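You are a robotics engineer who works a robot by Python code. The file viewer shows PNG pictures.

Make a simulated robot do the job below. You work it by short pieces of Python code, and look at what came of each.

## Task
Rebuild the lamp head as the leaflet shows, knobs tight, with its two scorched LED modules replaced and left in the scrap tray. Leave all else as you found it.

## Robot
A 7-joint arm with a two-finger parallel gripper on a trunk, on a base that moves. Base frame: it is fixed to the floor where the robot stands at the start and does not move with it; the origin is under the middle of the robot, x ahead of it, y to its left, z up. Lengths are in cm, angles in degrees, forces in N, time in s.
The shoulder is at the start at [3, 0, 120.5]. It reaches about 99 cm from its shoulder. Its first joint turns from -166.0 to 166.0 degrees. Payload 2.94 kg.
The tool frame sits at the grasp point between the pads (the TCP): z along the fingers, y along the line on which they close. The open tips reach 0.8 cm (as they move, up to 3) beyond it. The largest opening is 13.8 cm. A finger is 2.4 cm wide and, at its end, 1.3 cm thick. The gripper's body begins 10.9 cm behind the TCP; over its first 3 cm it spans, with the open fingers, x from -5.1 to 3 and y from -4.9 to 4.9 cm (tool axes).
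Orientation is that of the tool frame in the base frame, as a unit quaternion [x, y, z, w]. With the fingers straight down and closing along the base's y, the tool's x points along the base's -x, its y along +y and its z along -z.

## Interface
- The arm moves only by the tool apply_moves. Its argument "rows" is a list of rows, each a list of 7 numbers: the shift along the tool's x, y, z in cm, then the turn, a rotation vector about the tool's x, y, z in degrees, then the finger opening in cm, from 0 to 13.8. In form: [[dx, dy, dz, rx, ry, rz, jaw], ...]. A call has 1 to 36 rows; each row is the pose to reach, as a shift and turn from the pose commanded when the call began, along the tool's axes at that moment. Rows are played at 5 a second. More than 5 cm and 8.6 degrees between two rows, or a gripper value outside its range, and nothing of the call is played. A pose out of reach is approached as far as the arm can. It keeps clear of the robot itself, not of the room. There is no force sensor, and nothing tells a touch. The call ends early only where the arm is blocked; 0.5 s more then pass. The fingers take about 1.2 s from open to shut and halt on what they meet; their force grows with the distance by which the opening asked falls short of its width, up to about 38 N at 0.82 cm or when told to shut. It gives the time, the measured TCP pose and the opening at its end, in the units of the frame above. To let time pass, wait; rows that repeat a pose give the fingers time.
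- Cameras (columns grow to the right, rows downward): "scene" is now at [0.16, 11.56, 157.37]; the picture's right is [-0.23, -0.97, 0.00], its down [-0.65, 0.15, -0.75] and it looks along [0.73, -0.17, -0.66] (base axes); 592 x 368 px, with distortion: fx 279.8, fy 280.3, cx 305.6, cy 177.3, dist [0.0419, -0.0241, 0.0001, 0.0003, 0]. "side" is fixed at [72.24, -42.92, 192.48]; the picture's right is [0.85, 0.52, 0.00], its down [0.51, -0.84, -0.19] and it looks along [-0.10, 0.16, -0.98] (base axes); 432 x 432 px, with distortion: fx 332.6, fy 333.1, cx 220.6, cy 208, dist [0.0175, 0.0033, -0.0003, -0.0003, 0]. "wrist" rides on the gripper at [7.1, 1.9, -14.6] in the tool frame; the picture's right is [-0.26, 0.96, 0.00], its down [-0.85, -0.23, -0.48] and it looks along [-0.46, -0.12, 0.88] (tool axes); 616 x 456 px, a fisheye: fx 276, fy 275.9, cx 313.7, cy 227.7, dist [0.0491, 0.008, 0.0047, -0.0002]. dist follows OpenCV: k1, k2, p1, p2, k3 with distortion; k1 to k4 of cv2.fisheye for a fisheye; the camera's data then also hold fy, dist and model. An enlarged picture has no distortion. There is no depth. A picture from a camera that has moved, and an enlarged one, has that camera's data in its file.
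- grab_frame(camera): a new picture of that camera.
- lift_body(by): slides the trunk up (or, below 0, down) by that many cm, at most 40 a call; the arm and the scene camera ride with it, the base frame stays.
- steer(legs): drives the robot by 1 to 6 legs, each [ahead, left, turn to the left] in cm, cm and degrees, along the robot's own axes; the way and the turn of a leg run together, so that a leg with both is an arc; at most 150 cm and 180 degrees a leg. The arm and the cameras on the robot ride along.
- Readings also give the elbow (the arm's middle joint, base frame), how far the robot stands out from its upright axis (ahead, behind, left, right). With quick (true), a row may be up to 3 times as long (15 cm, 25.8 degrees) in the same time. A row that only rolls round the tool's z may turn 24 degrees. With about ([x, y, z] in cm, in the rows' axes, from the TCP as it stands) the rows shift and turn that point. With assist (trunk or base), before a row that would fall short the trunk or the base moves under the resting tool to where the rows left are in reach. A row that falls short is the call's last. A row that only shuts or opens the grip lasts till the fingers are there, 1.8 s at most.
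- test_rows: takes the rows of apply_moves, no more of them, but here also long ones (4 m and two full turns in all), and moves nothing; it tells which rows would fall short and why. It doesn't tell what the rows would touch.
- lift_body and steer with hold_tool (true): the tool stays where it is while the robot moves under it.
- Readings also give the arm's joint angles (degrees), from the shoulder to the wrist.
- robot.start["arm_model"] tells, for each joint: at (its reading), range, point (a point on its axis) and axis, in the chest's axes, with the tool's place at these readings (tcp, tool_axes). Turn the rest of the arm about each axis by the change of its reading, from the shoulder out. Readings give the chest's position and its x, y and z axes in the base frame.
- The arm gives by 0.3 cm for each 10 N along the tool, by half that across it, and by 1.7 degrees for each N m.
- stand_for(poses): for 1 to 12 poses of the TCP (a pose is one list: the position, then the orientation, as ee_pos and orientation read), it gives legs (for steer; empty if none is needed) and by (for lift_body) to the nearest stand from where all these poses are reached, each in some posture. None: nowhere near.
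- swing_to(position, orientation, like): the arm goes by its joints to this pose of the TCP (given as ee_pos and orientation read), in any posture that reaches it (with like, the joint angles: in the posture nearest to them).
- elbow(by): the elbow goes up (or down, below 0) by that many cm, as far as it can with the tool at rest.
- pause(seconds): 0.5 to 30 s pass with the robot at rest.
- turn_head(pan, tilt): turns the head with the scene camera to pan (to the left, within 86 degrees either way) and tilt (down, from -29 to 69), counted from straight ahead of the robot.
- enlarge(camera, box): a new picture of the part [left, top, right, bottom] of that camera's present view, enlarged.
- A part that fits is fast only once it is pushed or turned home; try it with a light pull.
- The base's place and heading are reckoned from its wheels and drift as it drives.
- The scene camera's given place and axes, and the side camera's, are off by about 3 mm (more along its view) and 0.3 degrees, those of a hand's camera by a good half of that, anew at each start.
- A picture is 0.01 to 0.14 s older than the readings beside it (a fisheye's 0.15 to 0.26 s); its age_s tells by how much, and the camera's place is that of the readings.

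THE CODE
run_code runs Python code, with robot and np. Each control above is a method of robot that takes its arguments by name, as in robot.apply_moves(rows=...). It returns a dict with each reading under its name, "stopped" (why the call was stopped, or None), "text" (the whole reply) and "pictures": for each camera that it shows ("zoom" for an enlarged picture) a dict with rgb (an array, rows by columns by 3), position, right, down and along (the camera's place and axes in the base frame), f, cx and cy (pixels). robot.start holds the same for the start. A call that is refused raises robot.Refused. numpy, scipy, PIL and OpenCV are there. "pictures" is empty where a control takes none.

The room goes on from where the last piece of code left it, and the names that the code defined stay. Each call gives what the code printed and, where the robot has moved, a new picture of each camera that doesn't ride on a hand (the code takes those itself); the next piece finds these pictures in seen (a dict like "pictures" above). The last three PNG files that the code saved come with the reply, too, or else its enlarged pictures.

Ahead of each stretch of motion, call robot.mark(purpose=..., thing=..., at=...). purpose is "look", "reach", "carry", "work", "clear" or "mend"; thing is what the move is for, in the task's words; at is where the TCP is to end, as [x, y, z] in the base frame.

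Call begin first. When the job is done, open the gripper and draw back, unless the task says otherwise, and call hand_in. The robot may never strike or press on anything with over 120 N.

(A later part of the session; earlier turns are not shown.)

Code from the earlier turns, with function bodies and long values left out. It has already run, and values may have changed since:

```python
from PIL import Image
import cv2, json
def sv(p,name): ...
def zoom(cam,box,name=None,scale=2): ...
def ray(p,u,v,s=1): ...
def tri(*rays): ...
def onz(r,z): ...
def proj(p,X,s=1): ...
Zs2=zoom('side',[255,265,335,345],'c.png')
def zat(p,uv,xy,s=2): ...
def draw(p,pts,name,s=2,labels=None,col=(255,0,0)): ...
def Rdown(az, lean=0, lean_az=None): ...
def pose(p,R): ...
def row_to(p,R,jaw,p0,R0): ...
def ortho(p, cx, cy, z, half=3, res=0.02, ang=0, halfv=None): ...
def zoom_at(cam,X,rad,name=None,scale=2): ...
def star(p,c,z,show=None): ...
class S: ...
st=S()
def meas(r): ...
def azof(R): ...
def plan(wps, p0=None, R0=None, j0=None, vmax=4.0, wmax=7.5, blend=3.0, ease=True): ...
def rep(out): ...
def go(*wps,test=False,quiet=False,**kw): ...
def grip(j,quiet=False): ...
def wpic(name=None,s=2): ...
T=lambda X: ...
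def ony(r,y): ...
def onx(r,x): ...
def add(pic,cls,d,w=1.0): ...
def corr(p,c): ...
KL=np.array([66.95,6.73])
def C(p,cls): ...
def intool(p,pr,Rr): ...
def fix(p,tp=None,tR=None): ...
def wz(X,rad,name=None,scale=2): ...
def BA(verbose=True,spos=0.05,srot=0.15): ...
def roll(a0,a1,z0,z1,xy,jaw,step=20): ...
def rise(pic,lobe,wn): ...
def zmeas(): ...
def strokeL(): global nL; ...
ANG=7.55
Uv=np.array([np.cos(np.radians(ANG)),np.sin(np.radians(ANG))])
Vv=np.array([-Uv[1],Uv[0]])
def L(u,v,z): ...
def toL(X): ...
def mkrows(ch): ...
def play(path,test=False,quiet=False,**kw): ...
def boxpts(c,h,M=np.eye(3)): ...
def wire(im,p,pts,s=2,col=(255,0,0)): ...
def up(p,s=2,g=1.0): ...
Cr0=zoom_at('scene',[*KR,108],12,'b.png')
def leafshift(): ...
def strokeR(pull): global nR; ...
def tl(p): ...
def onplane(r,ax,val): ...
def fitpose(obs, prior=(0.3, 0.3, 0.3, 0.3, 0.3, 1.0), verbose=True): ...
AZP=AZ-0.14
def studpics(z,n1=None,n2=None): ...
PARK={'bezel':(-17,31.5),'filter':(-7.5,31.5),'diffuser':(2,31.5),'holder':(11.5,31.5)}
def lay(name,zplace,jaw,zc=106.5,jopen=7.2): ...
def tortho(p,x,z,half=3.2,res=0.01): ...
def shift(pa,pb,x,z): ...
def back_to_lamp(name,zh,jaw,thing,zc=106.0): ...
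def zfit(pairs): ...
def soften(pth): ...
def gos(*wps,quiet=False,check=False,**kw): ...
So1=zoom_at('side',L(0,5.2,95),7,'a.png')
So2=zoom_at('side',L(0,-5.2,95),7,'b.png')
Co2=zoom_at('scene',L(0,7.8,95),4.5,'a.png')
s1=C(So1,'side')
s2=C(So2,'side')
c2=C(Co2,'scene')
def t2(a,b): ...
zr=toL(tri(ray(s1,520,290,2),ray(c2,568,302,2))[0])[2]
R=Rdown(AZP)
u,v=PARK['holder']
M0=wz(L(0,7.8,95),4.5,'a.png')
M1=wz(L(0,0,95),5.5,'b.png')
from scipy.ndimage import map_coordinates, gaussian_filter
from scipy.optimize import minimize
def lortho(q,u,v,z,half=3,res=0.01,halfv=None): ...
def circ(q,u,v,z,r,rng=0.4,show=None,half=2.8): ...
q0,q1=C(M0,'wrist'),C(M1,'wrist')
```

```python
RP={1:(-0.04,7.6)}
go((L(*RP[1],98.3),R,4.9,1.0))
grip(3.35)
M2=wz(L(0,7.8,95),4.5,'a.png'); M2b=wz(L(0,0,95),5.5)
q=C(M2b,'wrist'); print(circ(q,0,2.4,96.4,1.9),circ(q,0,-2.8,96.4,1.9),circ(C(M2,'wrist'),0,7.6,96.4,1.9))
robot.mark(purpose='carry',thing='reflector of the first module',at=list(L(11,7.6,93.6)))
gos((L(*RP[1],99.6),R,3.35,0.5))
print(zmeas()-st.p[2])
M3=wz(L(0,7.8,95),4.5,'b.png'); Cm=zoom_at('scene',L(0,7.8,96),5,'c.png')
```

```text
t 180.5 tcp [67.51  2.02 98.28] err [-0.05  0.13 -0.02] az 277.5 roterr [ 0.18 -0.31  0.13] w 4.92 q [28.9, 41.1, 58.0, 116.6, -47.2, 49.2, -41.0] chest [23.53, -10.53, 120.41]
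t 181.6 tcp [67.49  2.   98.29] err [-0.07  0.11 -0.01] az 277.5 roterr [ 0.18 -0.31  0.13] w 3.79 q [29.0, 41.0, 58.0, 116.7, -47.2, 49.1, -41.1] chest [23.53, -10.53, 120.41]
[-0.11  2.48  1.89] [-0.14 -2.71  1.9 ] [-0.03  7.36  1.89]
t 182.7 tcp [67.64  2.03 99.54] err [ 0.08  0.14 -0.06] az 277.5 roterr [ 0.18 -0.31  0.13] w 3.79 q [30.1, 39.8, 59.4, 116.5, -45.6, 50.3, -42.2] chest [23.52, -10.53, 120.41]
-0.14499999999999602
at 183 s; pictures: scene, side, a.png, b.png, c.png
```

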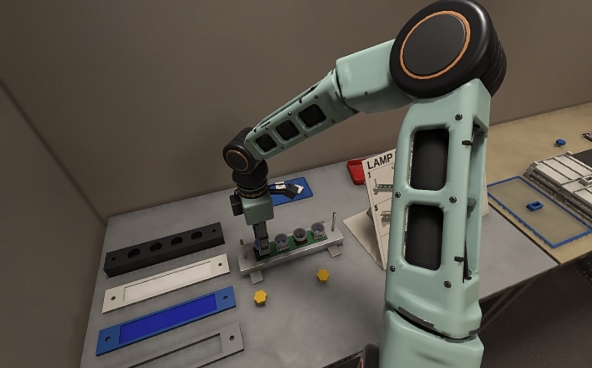

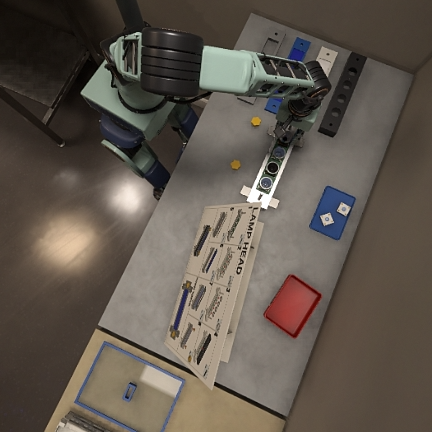

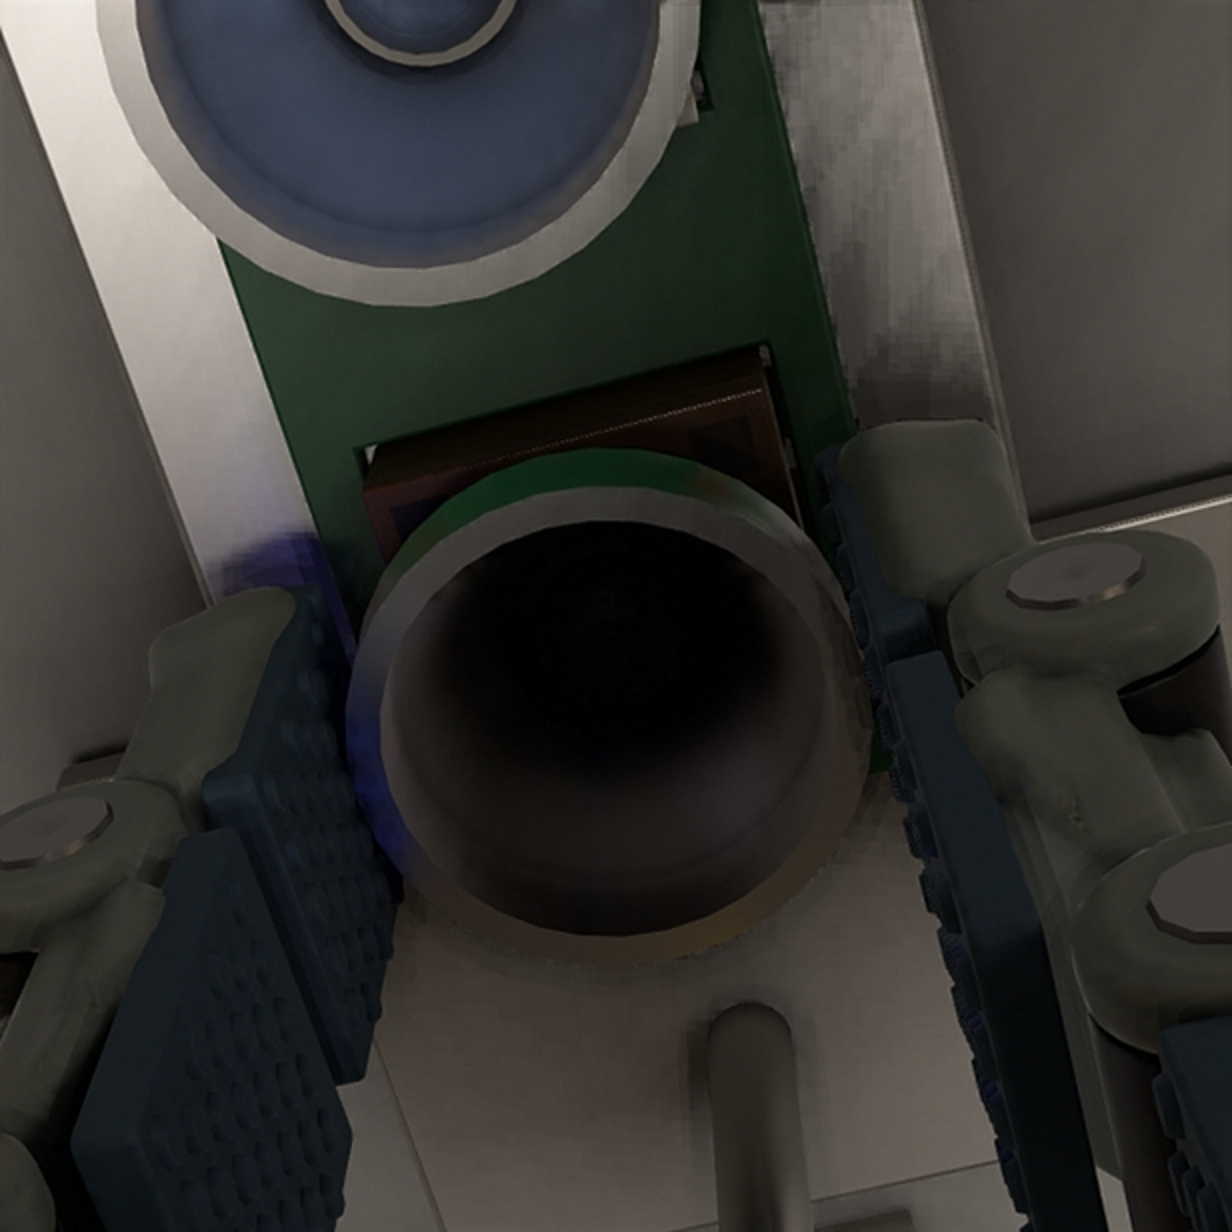

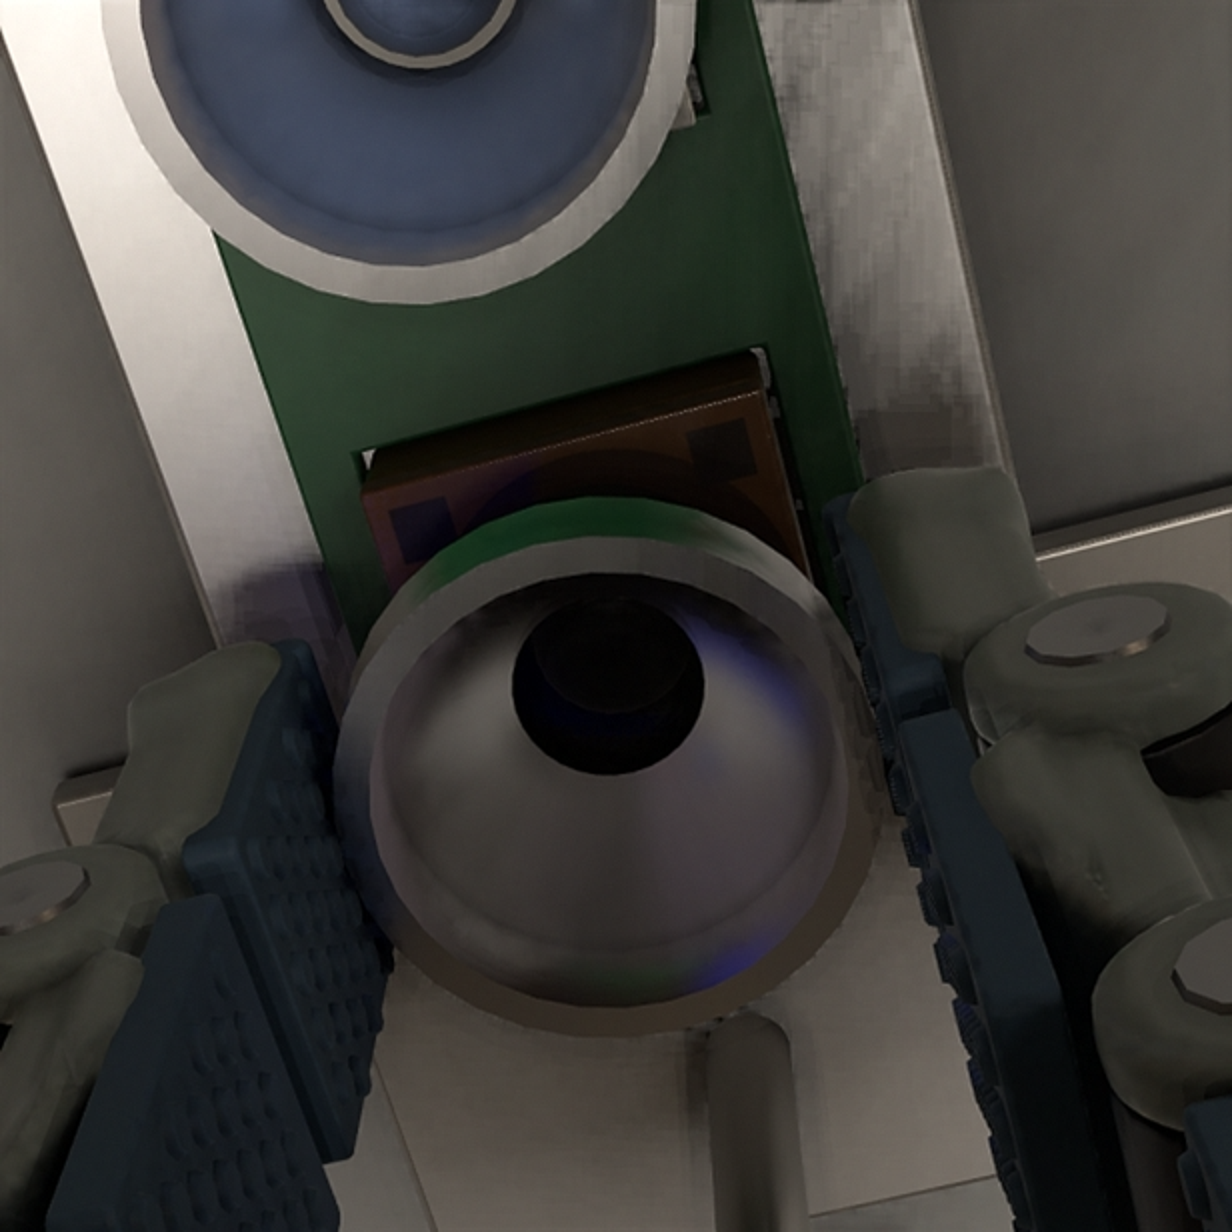

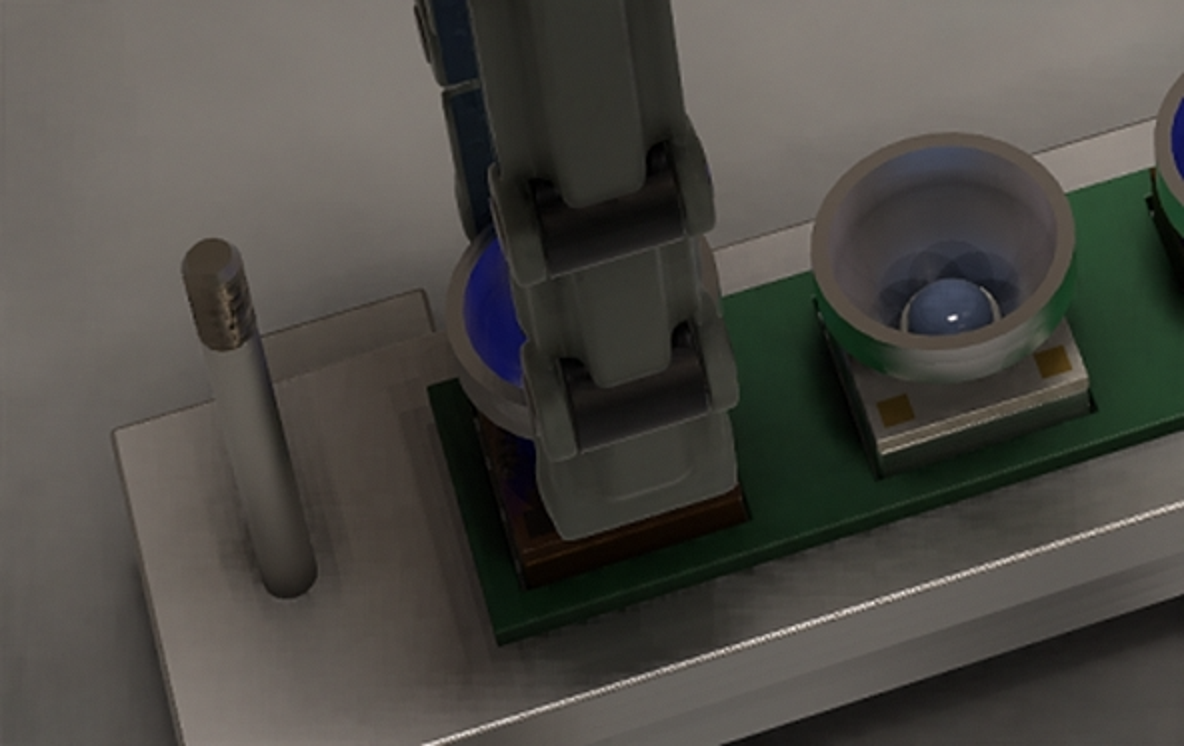

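```python
RPARK={1:(11,7.6),3:(11,-2.7)}
def park_refl(k):
    u,v=RPARK[k]
    go((L(*RP[k],101.5),R,3.35,1.5),(L(u,v,101),R,3.35,3),(L(u,v,94.6),R,3.35,2),(L(u,v,93.8),R,3.35,0.45),blend=2)
    a=wz(L(u,v,91),4.5)
    robot.mark(purpose='clear',thing='reflector',at=list(L(u,v,97)))
    grip(5.2)
    b=wz(L(u,v,91),4.5,'a.png')
    print('rim held/free',circ(C(a,'wrist'),u,v,91.9,1.9),circ(C(b,'wrist'),u,v,91.9,1.9))
    return b
RB={1:park_refl(1)}
RP[3]=(-0.1,-2.72)
robot.mark(purpose='reach',thing='reflector on the other scorched module',at=list(L(*RP[3],98.3)))
gos((L(*RPARK[1],97),R,5.2,1.8),(L(7,4,102.5),R,5.2),(L(*RP[3],102.5),R,5.2,3),(L(*RP[3],98.3),R,5.0,1.0),blend=2)
M4=wz(L(0,-2.6,95),4.5,'b.png'); M4b=wz(L(0,-7.8,95),4.5)
print(circ(C(M4,'wrist'),0,-2.7,96.4,1.9),circ(C(M4b,'wrist'),0,-7.9,96.4,1.9))
```

```text
t 185.2 tcp [78.54  3.52 93.79] err [ 0.04  0.18 -0.01] az 277.5 roterr [ 0.18 -0.31  0.13] w 3.79 q [18.9, 56.3, 50.9, 93.3, -51.1, 55.9, -47.5] chest [23.52, -10.53, 120.38]
t 186.0 tcp [78.54  3.53 93.76] err [ 0.04  0.19 -0.04] az 277.5 roterr [ 0.18 -0.31  0.13] w 5.22 q [18.9, 56.3, 50.9, 93.3, -51.1, 55.9, -47.5] chest [23.53, -10.53, 120.38]
rim held/free [10.99  7.64  1.88] [11.    7.61  1.87]
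t 189.2 tcp [69.06 -8.17 98.16] err [ 0.21  0.18 -0.14] az 277.5 roterr [ 0.1  -0.24  0.13] w 5.0 q [43.9, 41.4, 59.2, 117.7, -48.4, 49.3, -53.8] chest [23.53, -10.53, 120.42]
[-0.09 -2.72  1.9 ] [-0.12 -7.93  1.9 ]
at 189 s; pictures: scene, side, a.png, b.png
```

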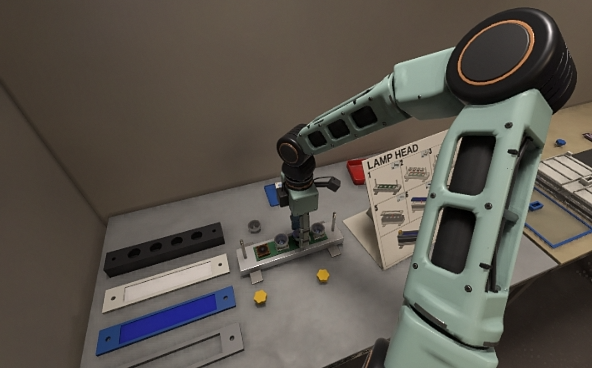

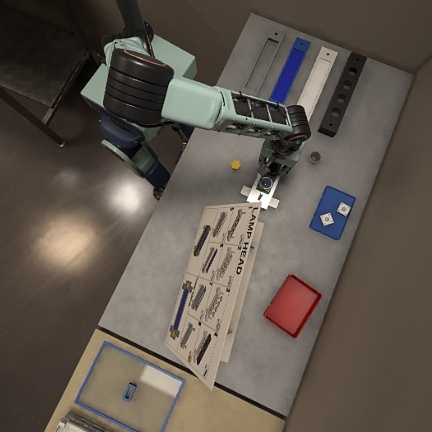

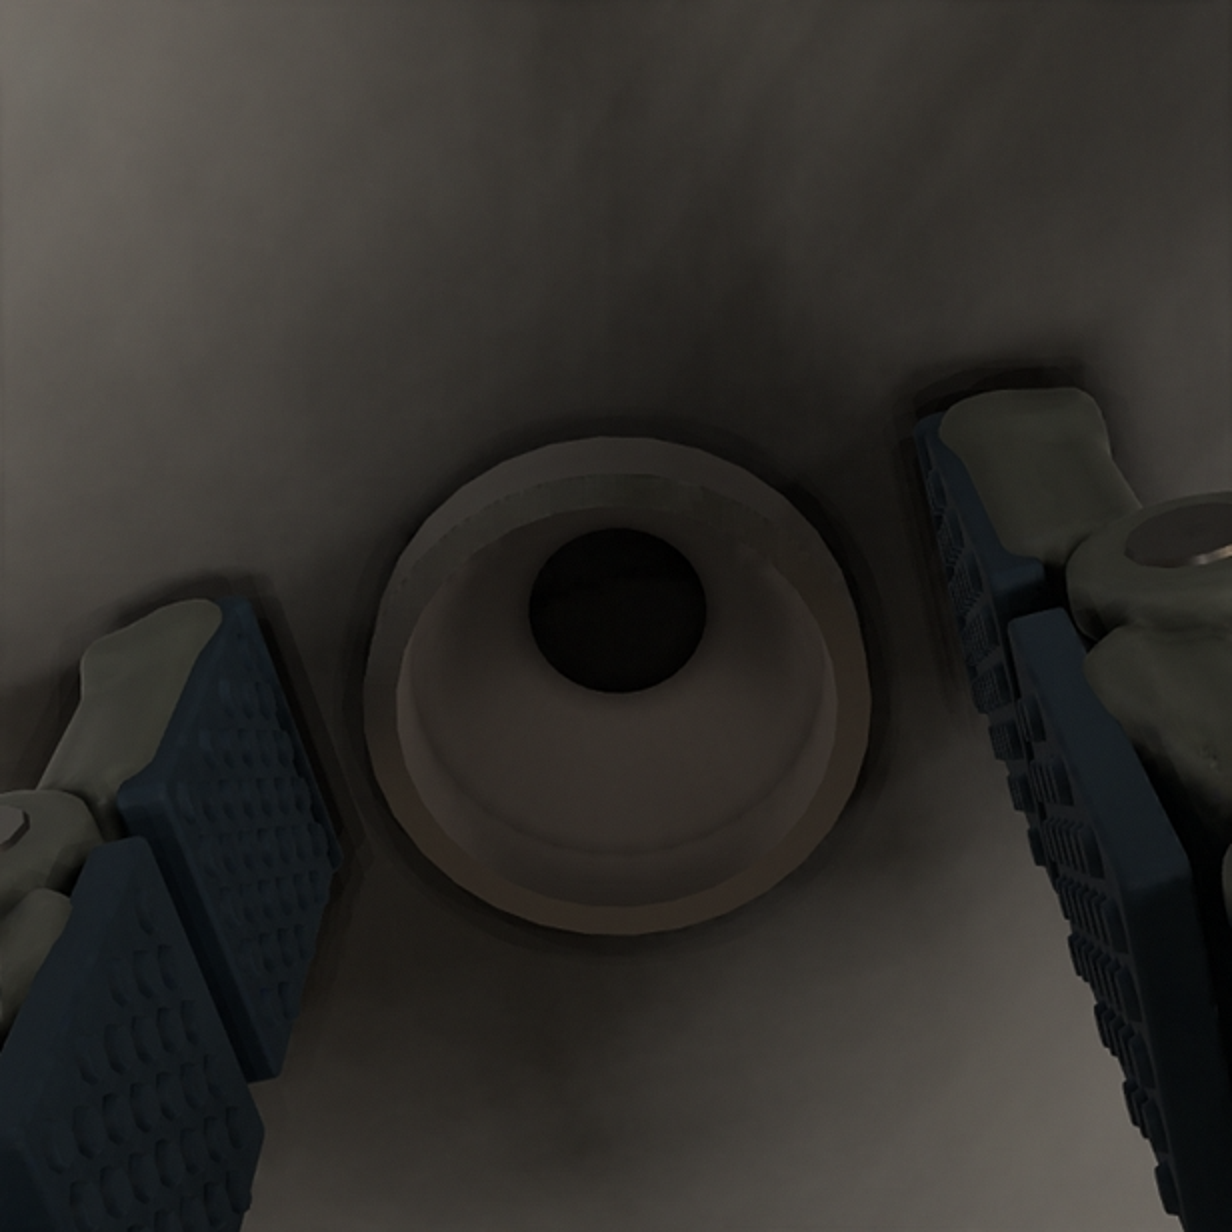

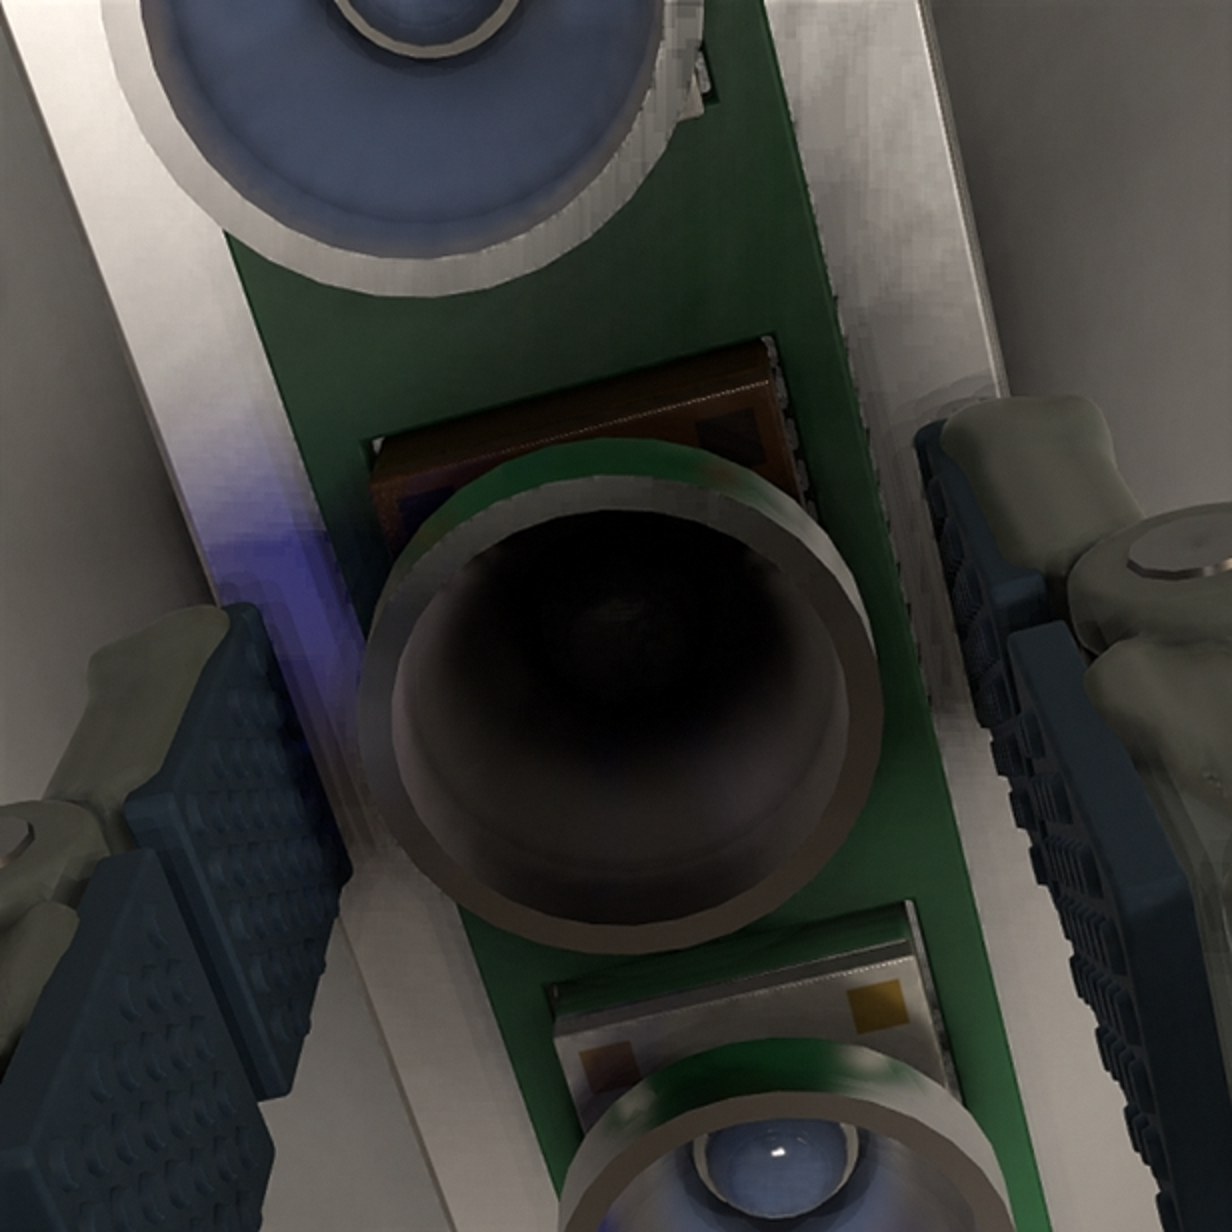

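```python
grip(3.35)
M5=wz(L(0,-2.6,95),4.5)
robot.mark(purpose='carry',thing='reflector of the third module',at=list(L(*RPARK[3],93.8)))
go((L(*RP[3],99.4),R,3.35,0.55),quiet=True)
RB[3]=park_refl(3)
MP={1:(-0.05,7.65),3:(-0.09,-2.72)}
robot.mark(purpose='reach',thing='first scorched LED module',at=list(L(*MP[1],96.85)))
gos((L(*RPARK[3],97),R,5.2,1.8),(L(7,2,102.5),R,5.0),(L(*MP[1],102.5),R,4.6,3),(L(*MP[1],98.6),R,4.4,1.2),(L(*MP[1],98.2),R,4.4,0.3),blend=2)
M6=wz(L(0,7.8,94),4,'b.png'); M6b=wz(L(0,0,95),5.5); Cm=zoom_at('scene',L(0,7.8,95),4,'c.png')
q=C(M6b,'wrist'); print(circ(q,0,2.4,96.4,1.9))
```

```text
t 190.0 tcp [69.05 -8.17 98.15] err [ 0.2   0.18 -0.15] az 277.5 roterr [ 0.1  -0.24  0.13] w 3.73 q [43.9, 41.4, 59.1, 117.7, -48.4, 49.3, -53.8] chest [23.53, -10.53, 120.42]
t 193.8 tcp [79.95 -6.73 93.8 ] err [0.1  0.14 0.  ] az 277.5 roterr [ 0.1  -0.24  0.13] w 3.73 q [30.4, 56.1, 51.3, 94.3, -51.5, 55.7, -58.0] chest [23.5, -10.57, 120.59]
t 194.6 tcp [79.95 -6.74 93.8 ] err [0.1  0.13 0.  ] az 277.5 roterr [ 0.1  -0.24  0.13] w 5.21 q [30.4, 56.1, 51.3, 94.3, -51.5, 55.7, -57.9] chest [23.51, -10.57, 120.59]
rim held/free [11.01 -2.69  1.89] [10.97 -2.78  1.87]
t 197.6 tcp [67.64  2.12 98.01] err [ 0.1   0.18 -0.19] az 277.5 roterr [ 0.1  -0.24  0.13] w 4.38 q [29.0, 41.3, 58.0, 116.7, -47.7, 49.2, -40.6] chest [23.5, -10.58, 120.54]
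[-0.12  2.49  1.88]
at 198 s; pictures: scene, side, a.png, b.png, c.png
```

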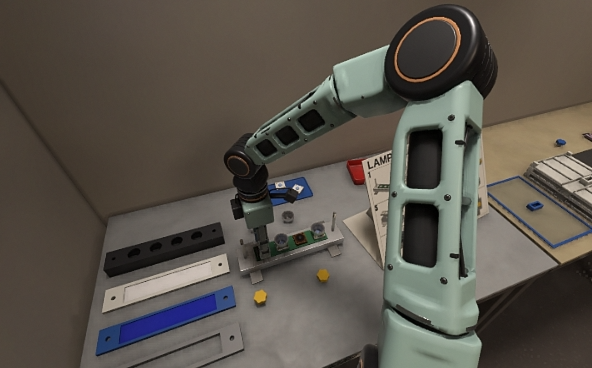

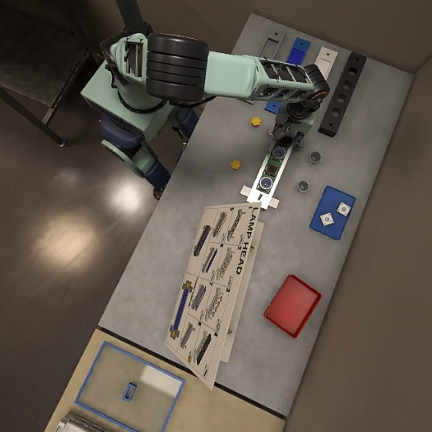

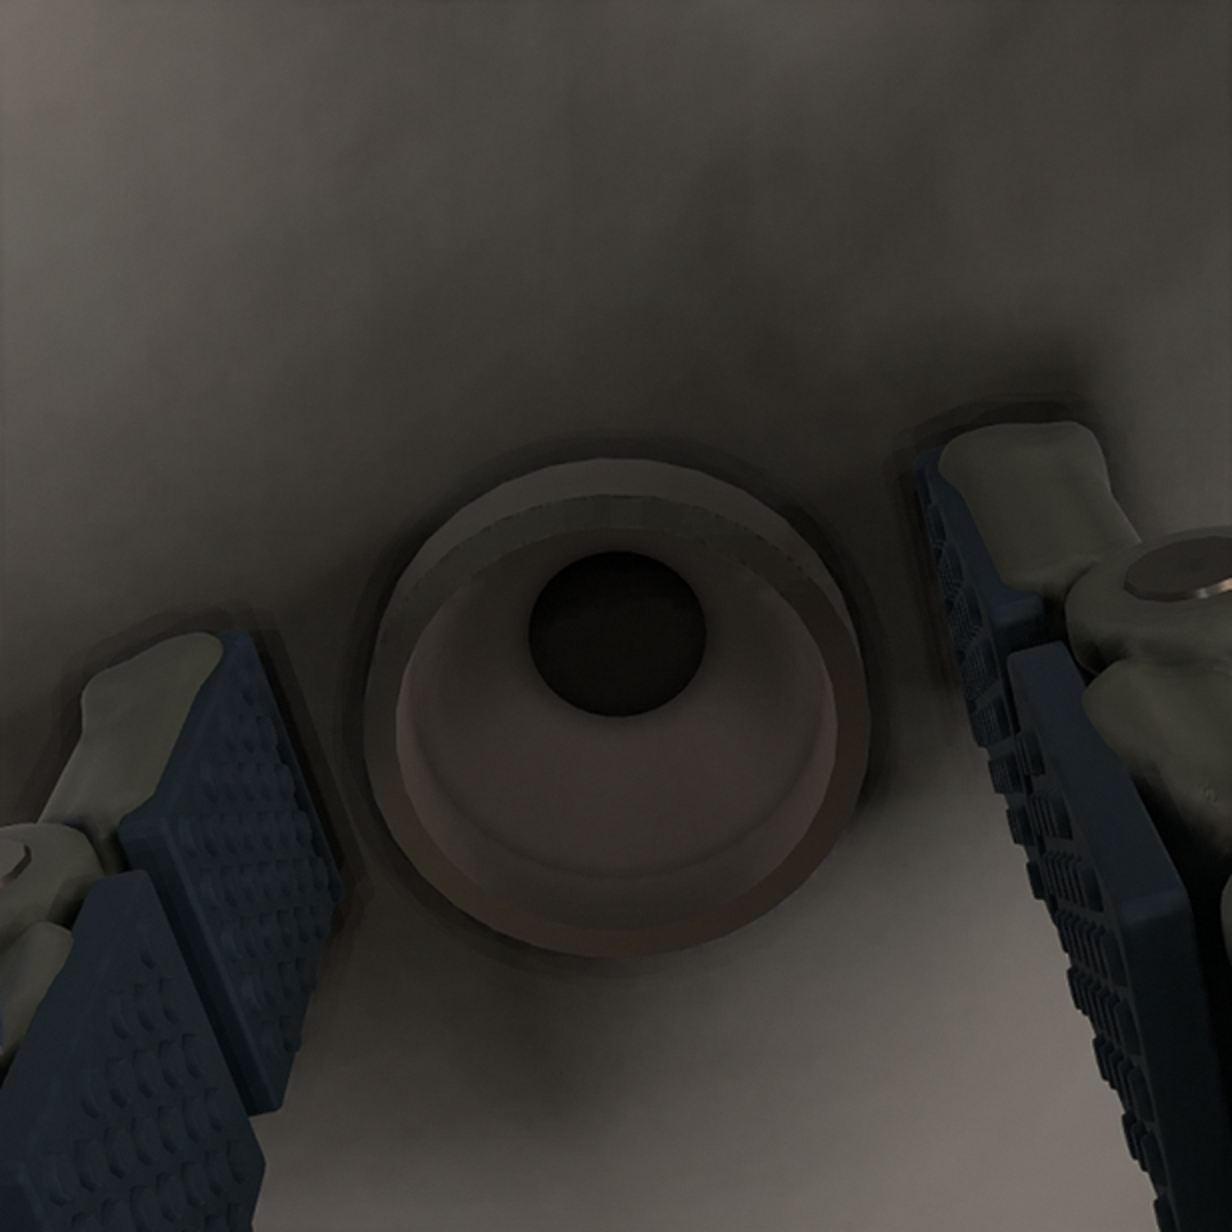

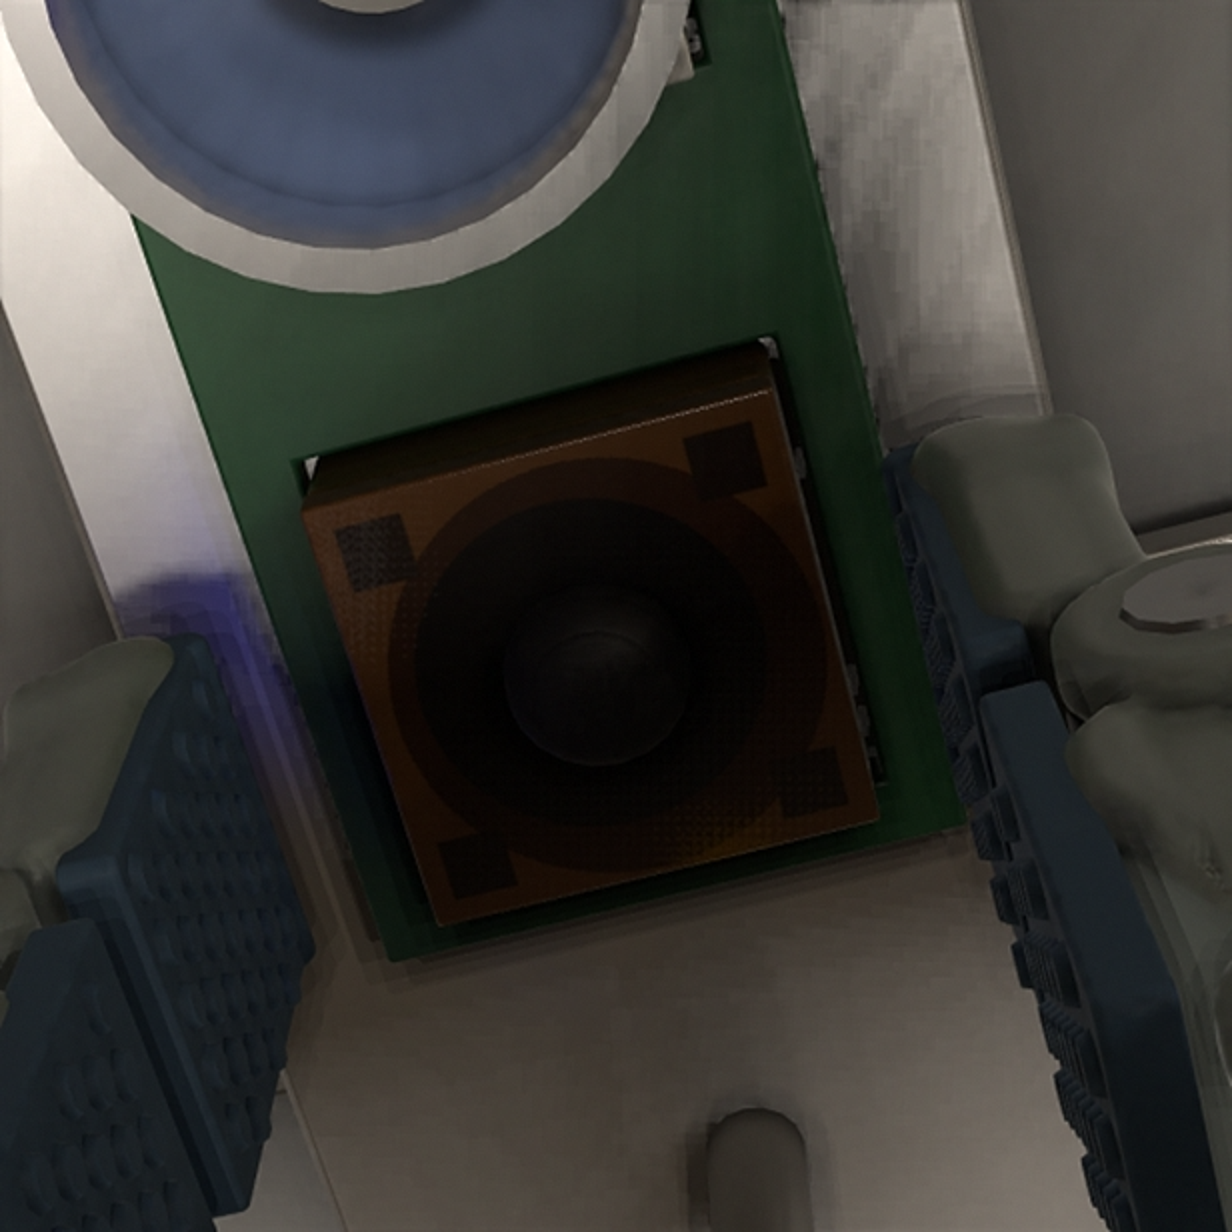

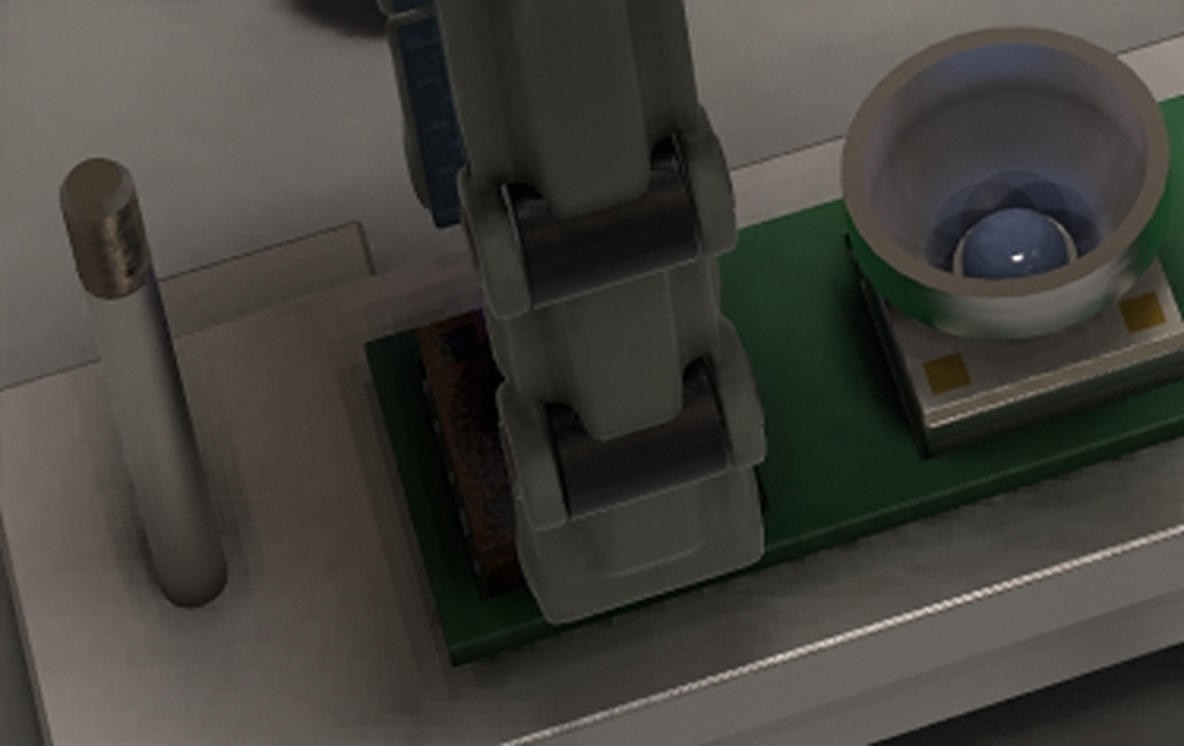

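```python
def quad(q,uvs,z,side=None):
    f=lambda z:np.array([toL(onz(ray(q,*uv,2),z))[:2] for uv in uvs])
    P=f(z); s=np.mean(np.linalg.norm(P-np.roll(P,1,0),axis=1)); c=P.mean(0); zc=(P-c)@[1,1j]
    ang=np.degrees(np.angle(-(zc**4).sum()))/4
    return c,ang,s
q=C(M6,'wrist'); c,ang,s=quad(q,[(302,509),(772,390),(879,821),(438,927)],94.4); print(c,ang,s)
for uv in [(290,460),(776,334),(387,962),(967,824)]: print(toL(onz(ray(q,*uv,2),93.6)))
assert np.abs(c-MP[1]).max()<0.2
MP[1]=tuple(c)
go((L(*MP[1],96.85),R,4.2,0.6))
grip(2.2)
M7=wz(L(0,7.8,94),4,'a.png')
robot.mark(purpose='carry',thing='first scorched LED module',at=[93,-37,93.8])
gos((L(*MP[1],98.2),R,2.2,0.4))
print(zmeas()-st.p[2])
M8=wz(L(0,7.8,94),4,'b.png'); Cm=zoom_at('scene',L(0,7.8,95),4,'c.png')
```

```text
[-0.13  7.65] -0.5844115447237614 3.1576923772297585
[ 1.55  5.94 93.6 ]
[-1.82  5.98 93.6 ]
[ 2.06  9.77 93.6 ]
[-2.29  9.82 93.6 ]
t 198.7 tcp [67.39  2.02 96.81] err [-0.07  0.1  -0.04] az 277.5 roterr [ 0.11 -0.4   0.05] w 4.21 q [27.7, 42.3, 56.3, 117.4, -49.3, 47.5, -39.2] chest [23.5, -10.57, 120.54]
t 199.5 tcp [67.6   2.17 96.77] err [ 0.14  0.25 -0.08] az 277.5 roterr [ 0.11 -0.4   0.13] w 3.21 q [27.7, 42.2, 56.3, 117.4, -49.4, 47.4, -39.2] chest [23.52, -10.57, 120.54]
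t 200.8 tcp [67.49  2.16 98.16] err [ 0.03  0.24 -0.04] az 277.5 roterr [ 0.18 -0.31  0.13] w 3.21 q [28.8, 41.0, 57.8, 117.0, -47.5, 48.9, -40.5] chest [23.51, -10.57, 120.54]
-0.1150000000000091
at 201 s; pictures: scene, side, a.png, b.png, c.png
```

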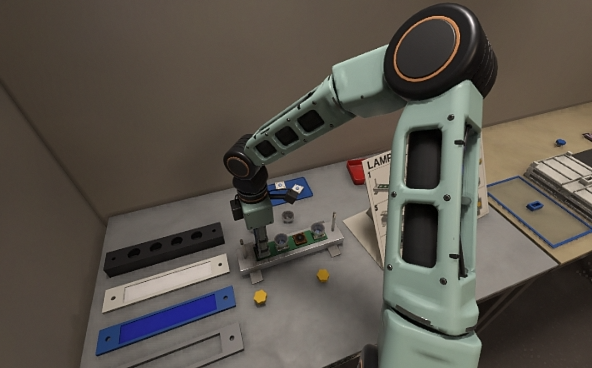

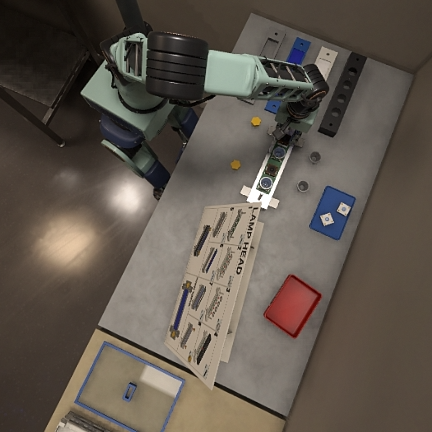

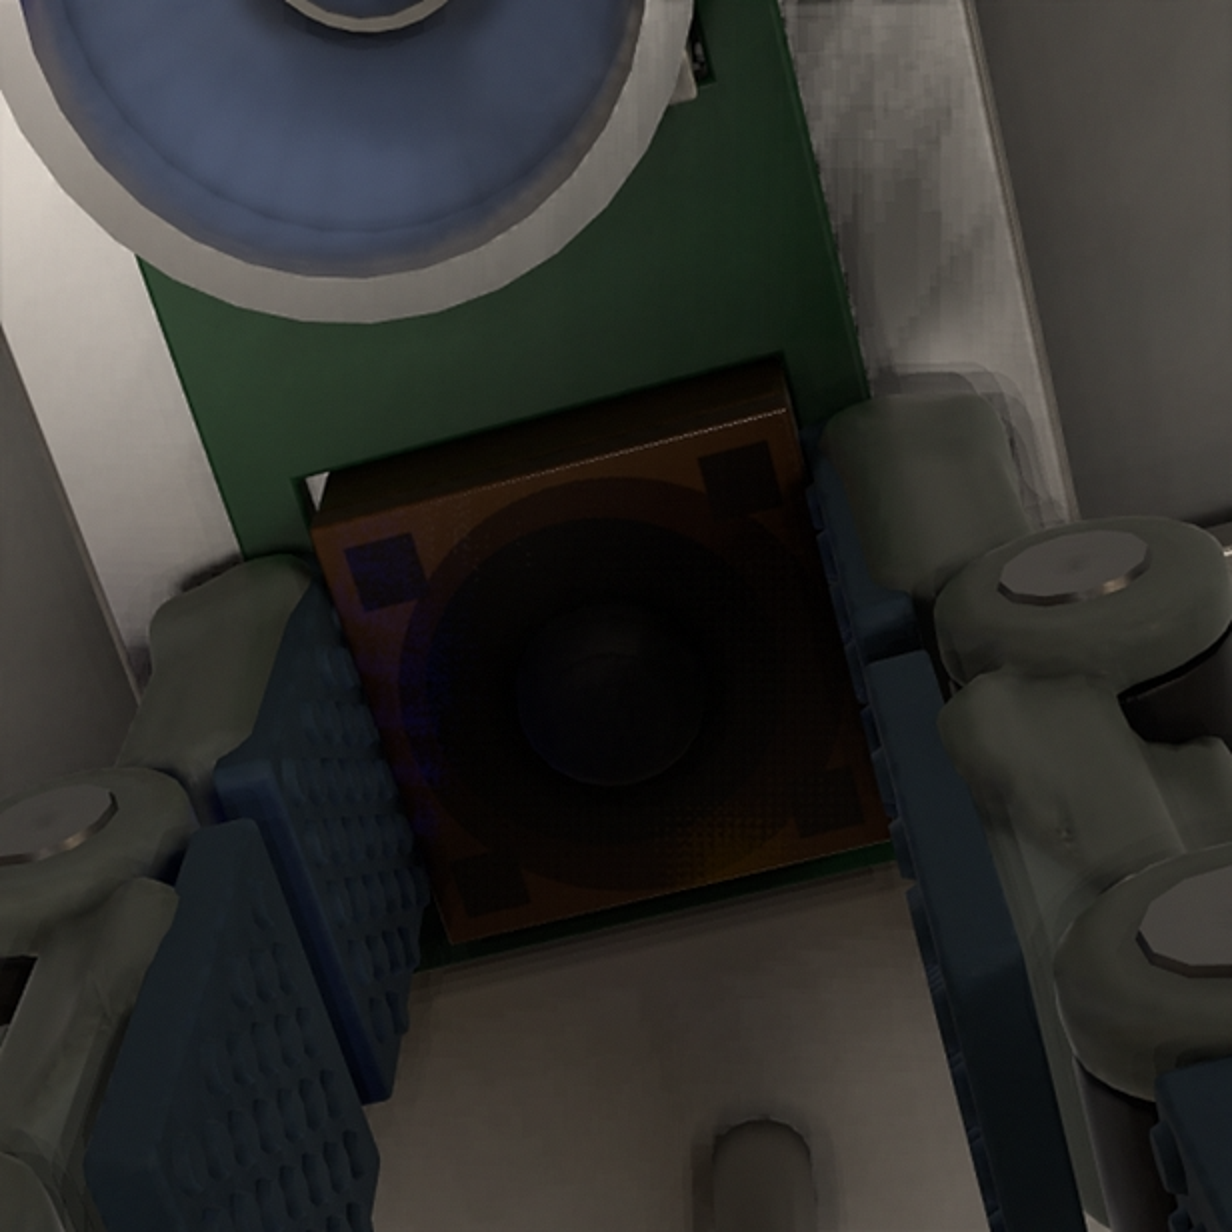

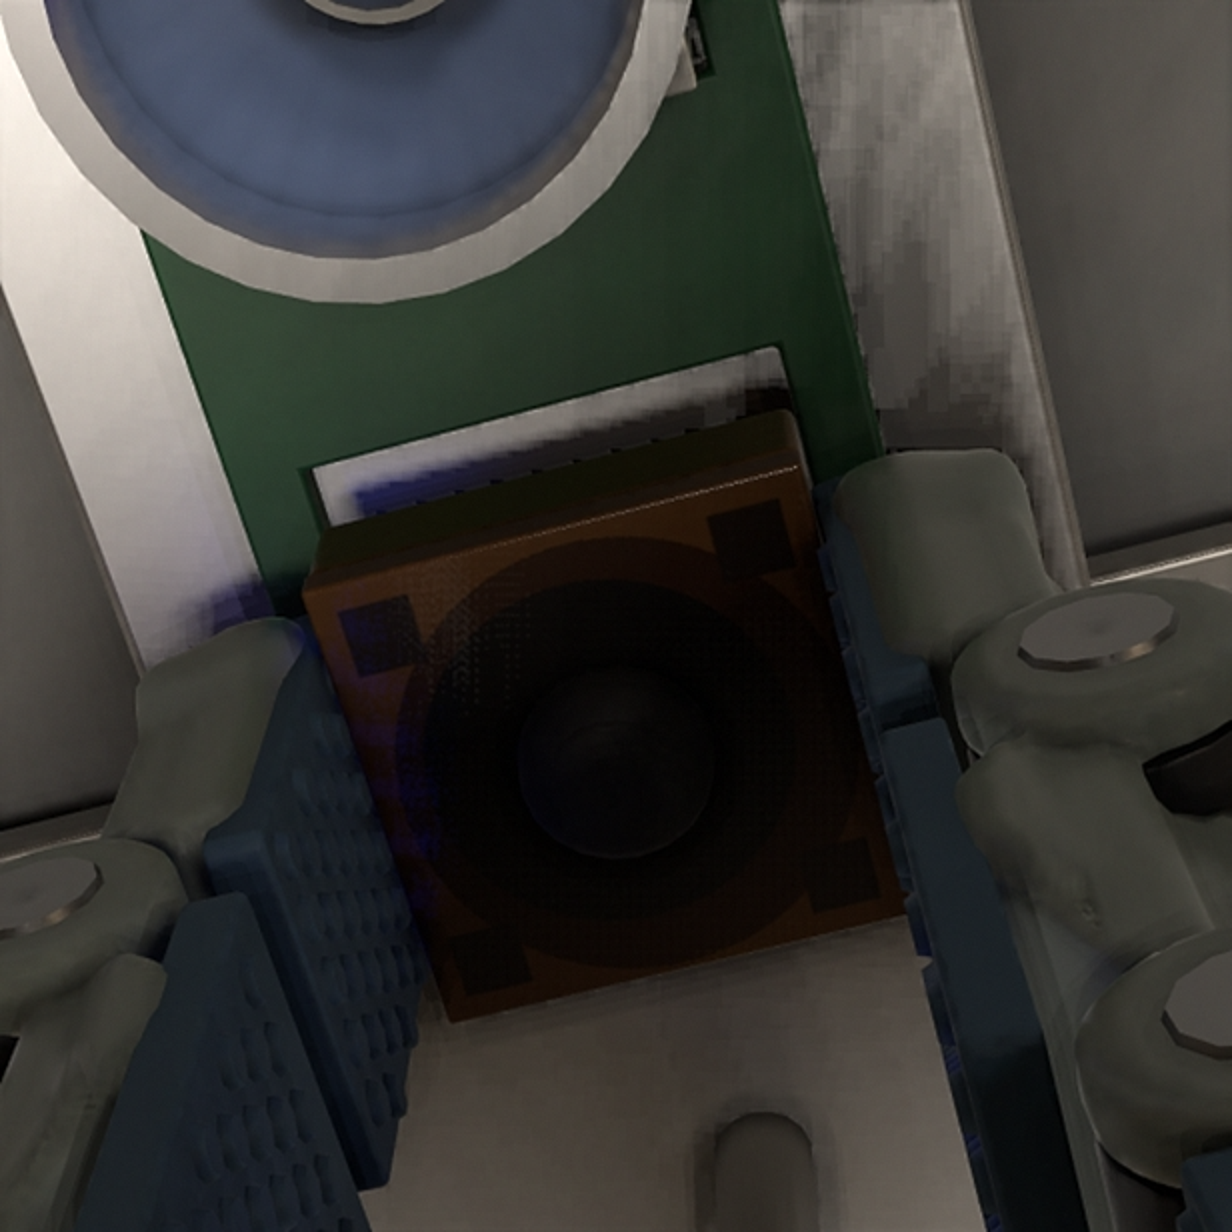

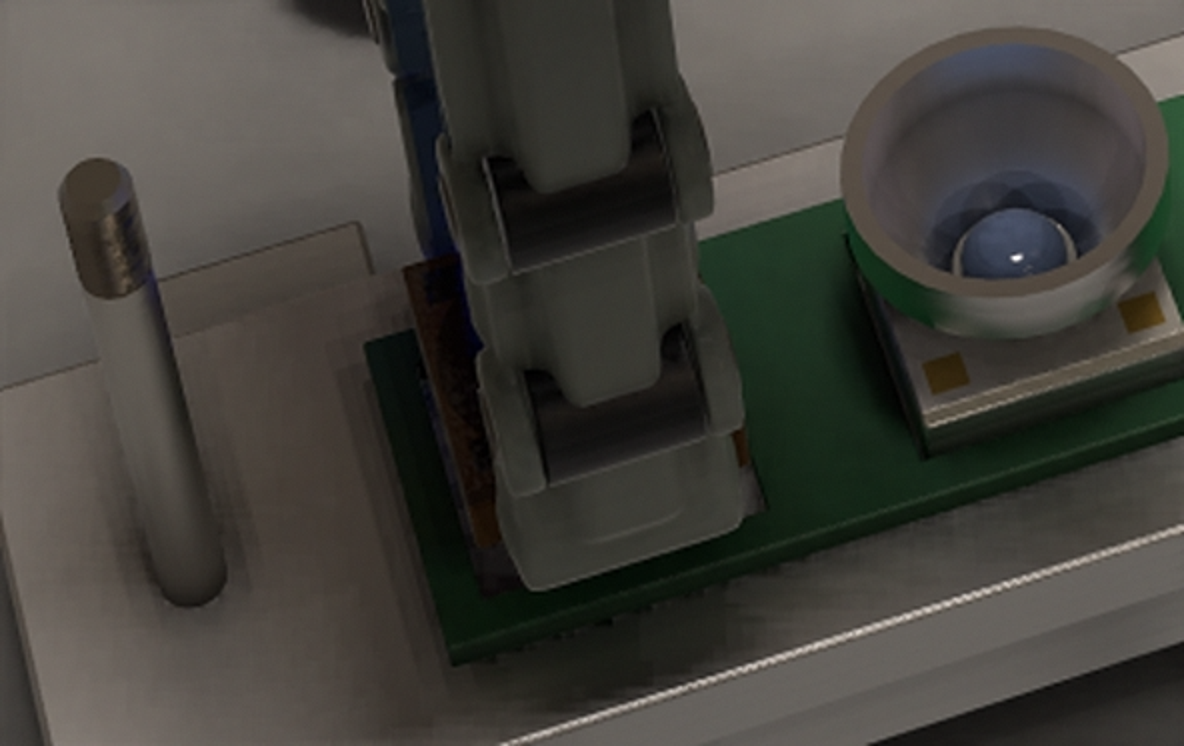

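```python
def clearance():
    e=np.array(st.last['elbow']); w=st.p-27.2*st.R[:,2]; s=np.array([26.5,-10.6,120.5])
    top=np.linspace([71.3,-24,116.5],[82.9,-65,116.5],60); out=[]
    for a,b in ((s,e),(e,w),(w,st.p)):
        P=np.linspace(a,b,60); out.append(np.linalg.norm(P[:,None]-top[None],axis=2).min())
    return e,w,np.round(out,1)
zs=C(Zs2,'side')
print(tri(ray(zs,385,106,2),ray(C(Cr0,'scene'),730,266,2)))
for uv in [(390,105),(718,330),(435,785),(100,545)]: print('rim',onz(ray(zs,*uv,2),93))
RS=Rdown(160,15,-20); SC1=np.array([92.3,-37.0,94.35])
wp=[(L(*MP[1],102),Rdown(AZP),2.2,1.6),([80,-3,105],Rdown(240),2.2),([90,-20,105],Rdown(195,10,-20),2.2),([SC1[0],SC1[1],102.5],RS,2.2,3),([SC1[0],SC1[1],99.5],RS,2.2,1.5)]
gos(*wp,wmax=8.0,blend=4,check=True)
print(clearance(),leafshift())
T0=wz([94,-39,91],9,'a.png'); T1=zoom_at('side',[92,-38,93],14,'b.png'); P1=zoom_at('side',L(0,7.8,93.5),4,'c.png')
```

```text
(array([ 89.6 , -32.41,  92.64]), array([0.1, 0.1]))
rim [ 89.58 -32.43  93.  ]
rim [ 99.94 -33.    93.  ]
rim [ 99.09 -47.04  93.  ]
rim [ 88.61 -46.41  93.  ]
every row is in reach
t 205.7 tcp [ 92.57 -36.79  99.49] err [ 0.27  0.21 -0.01] az 160.1 roterr [ 0.01 -0.29  0.14] w 3.21 q [37.4, 57.5, 30.5, 63.4, -32.0, 51.1, 14.4] chest [23.5, -10.58, 120.44]
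(array([ 52.88, -28.62, 137.4 ]), array([ 85.68, -34.59, 125.77]), array([28.2, 12.6, 12.7])) [-0.01  0.  ]
at 206 s; pictures: scene, side, a.png, b.png, c.png
```

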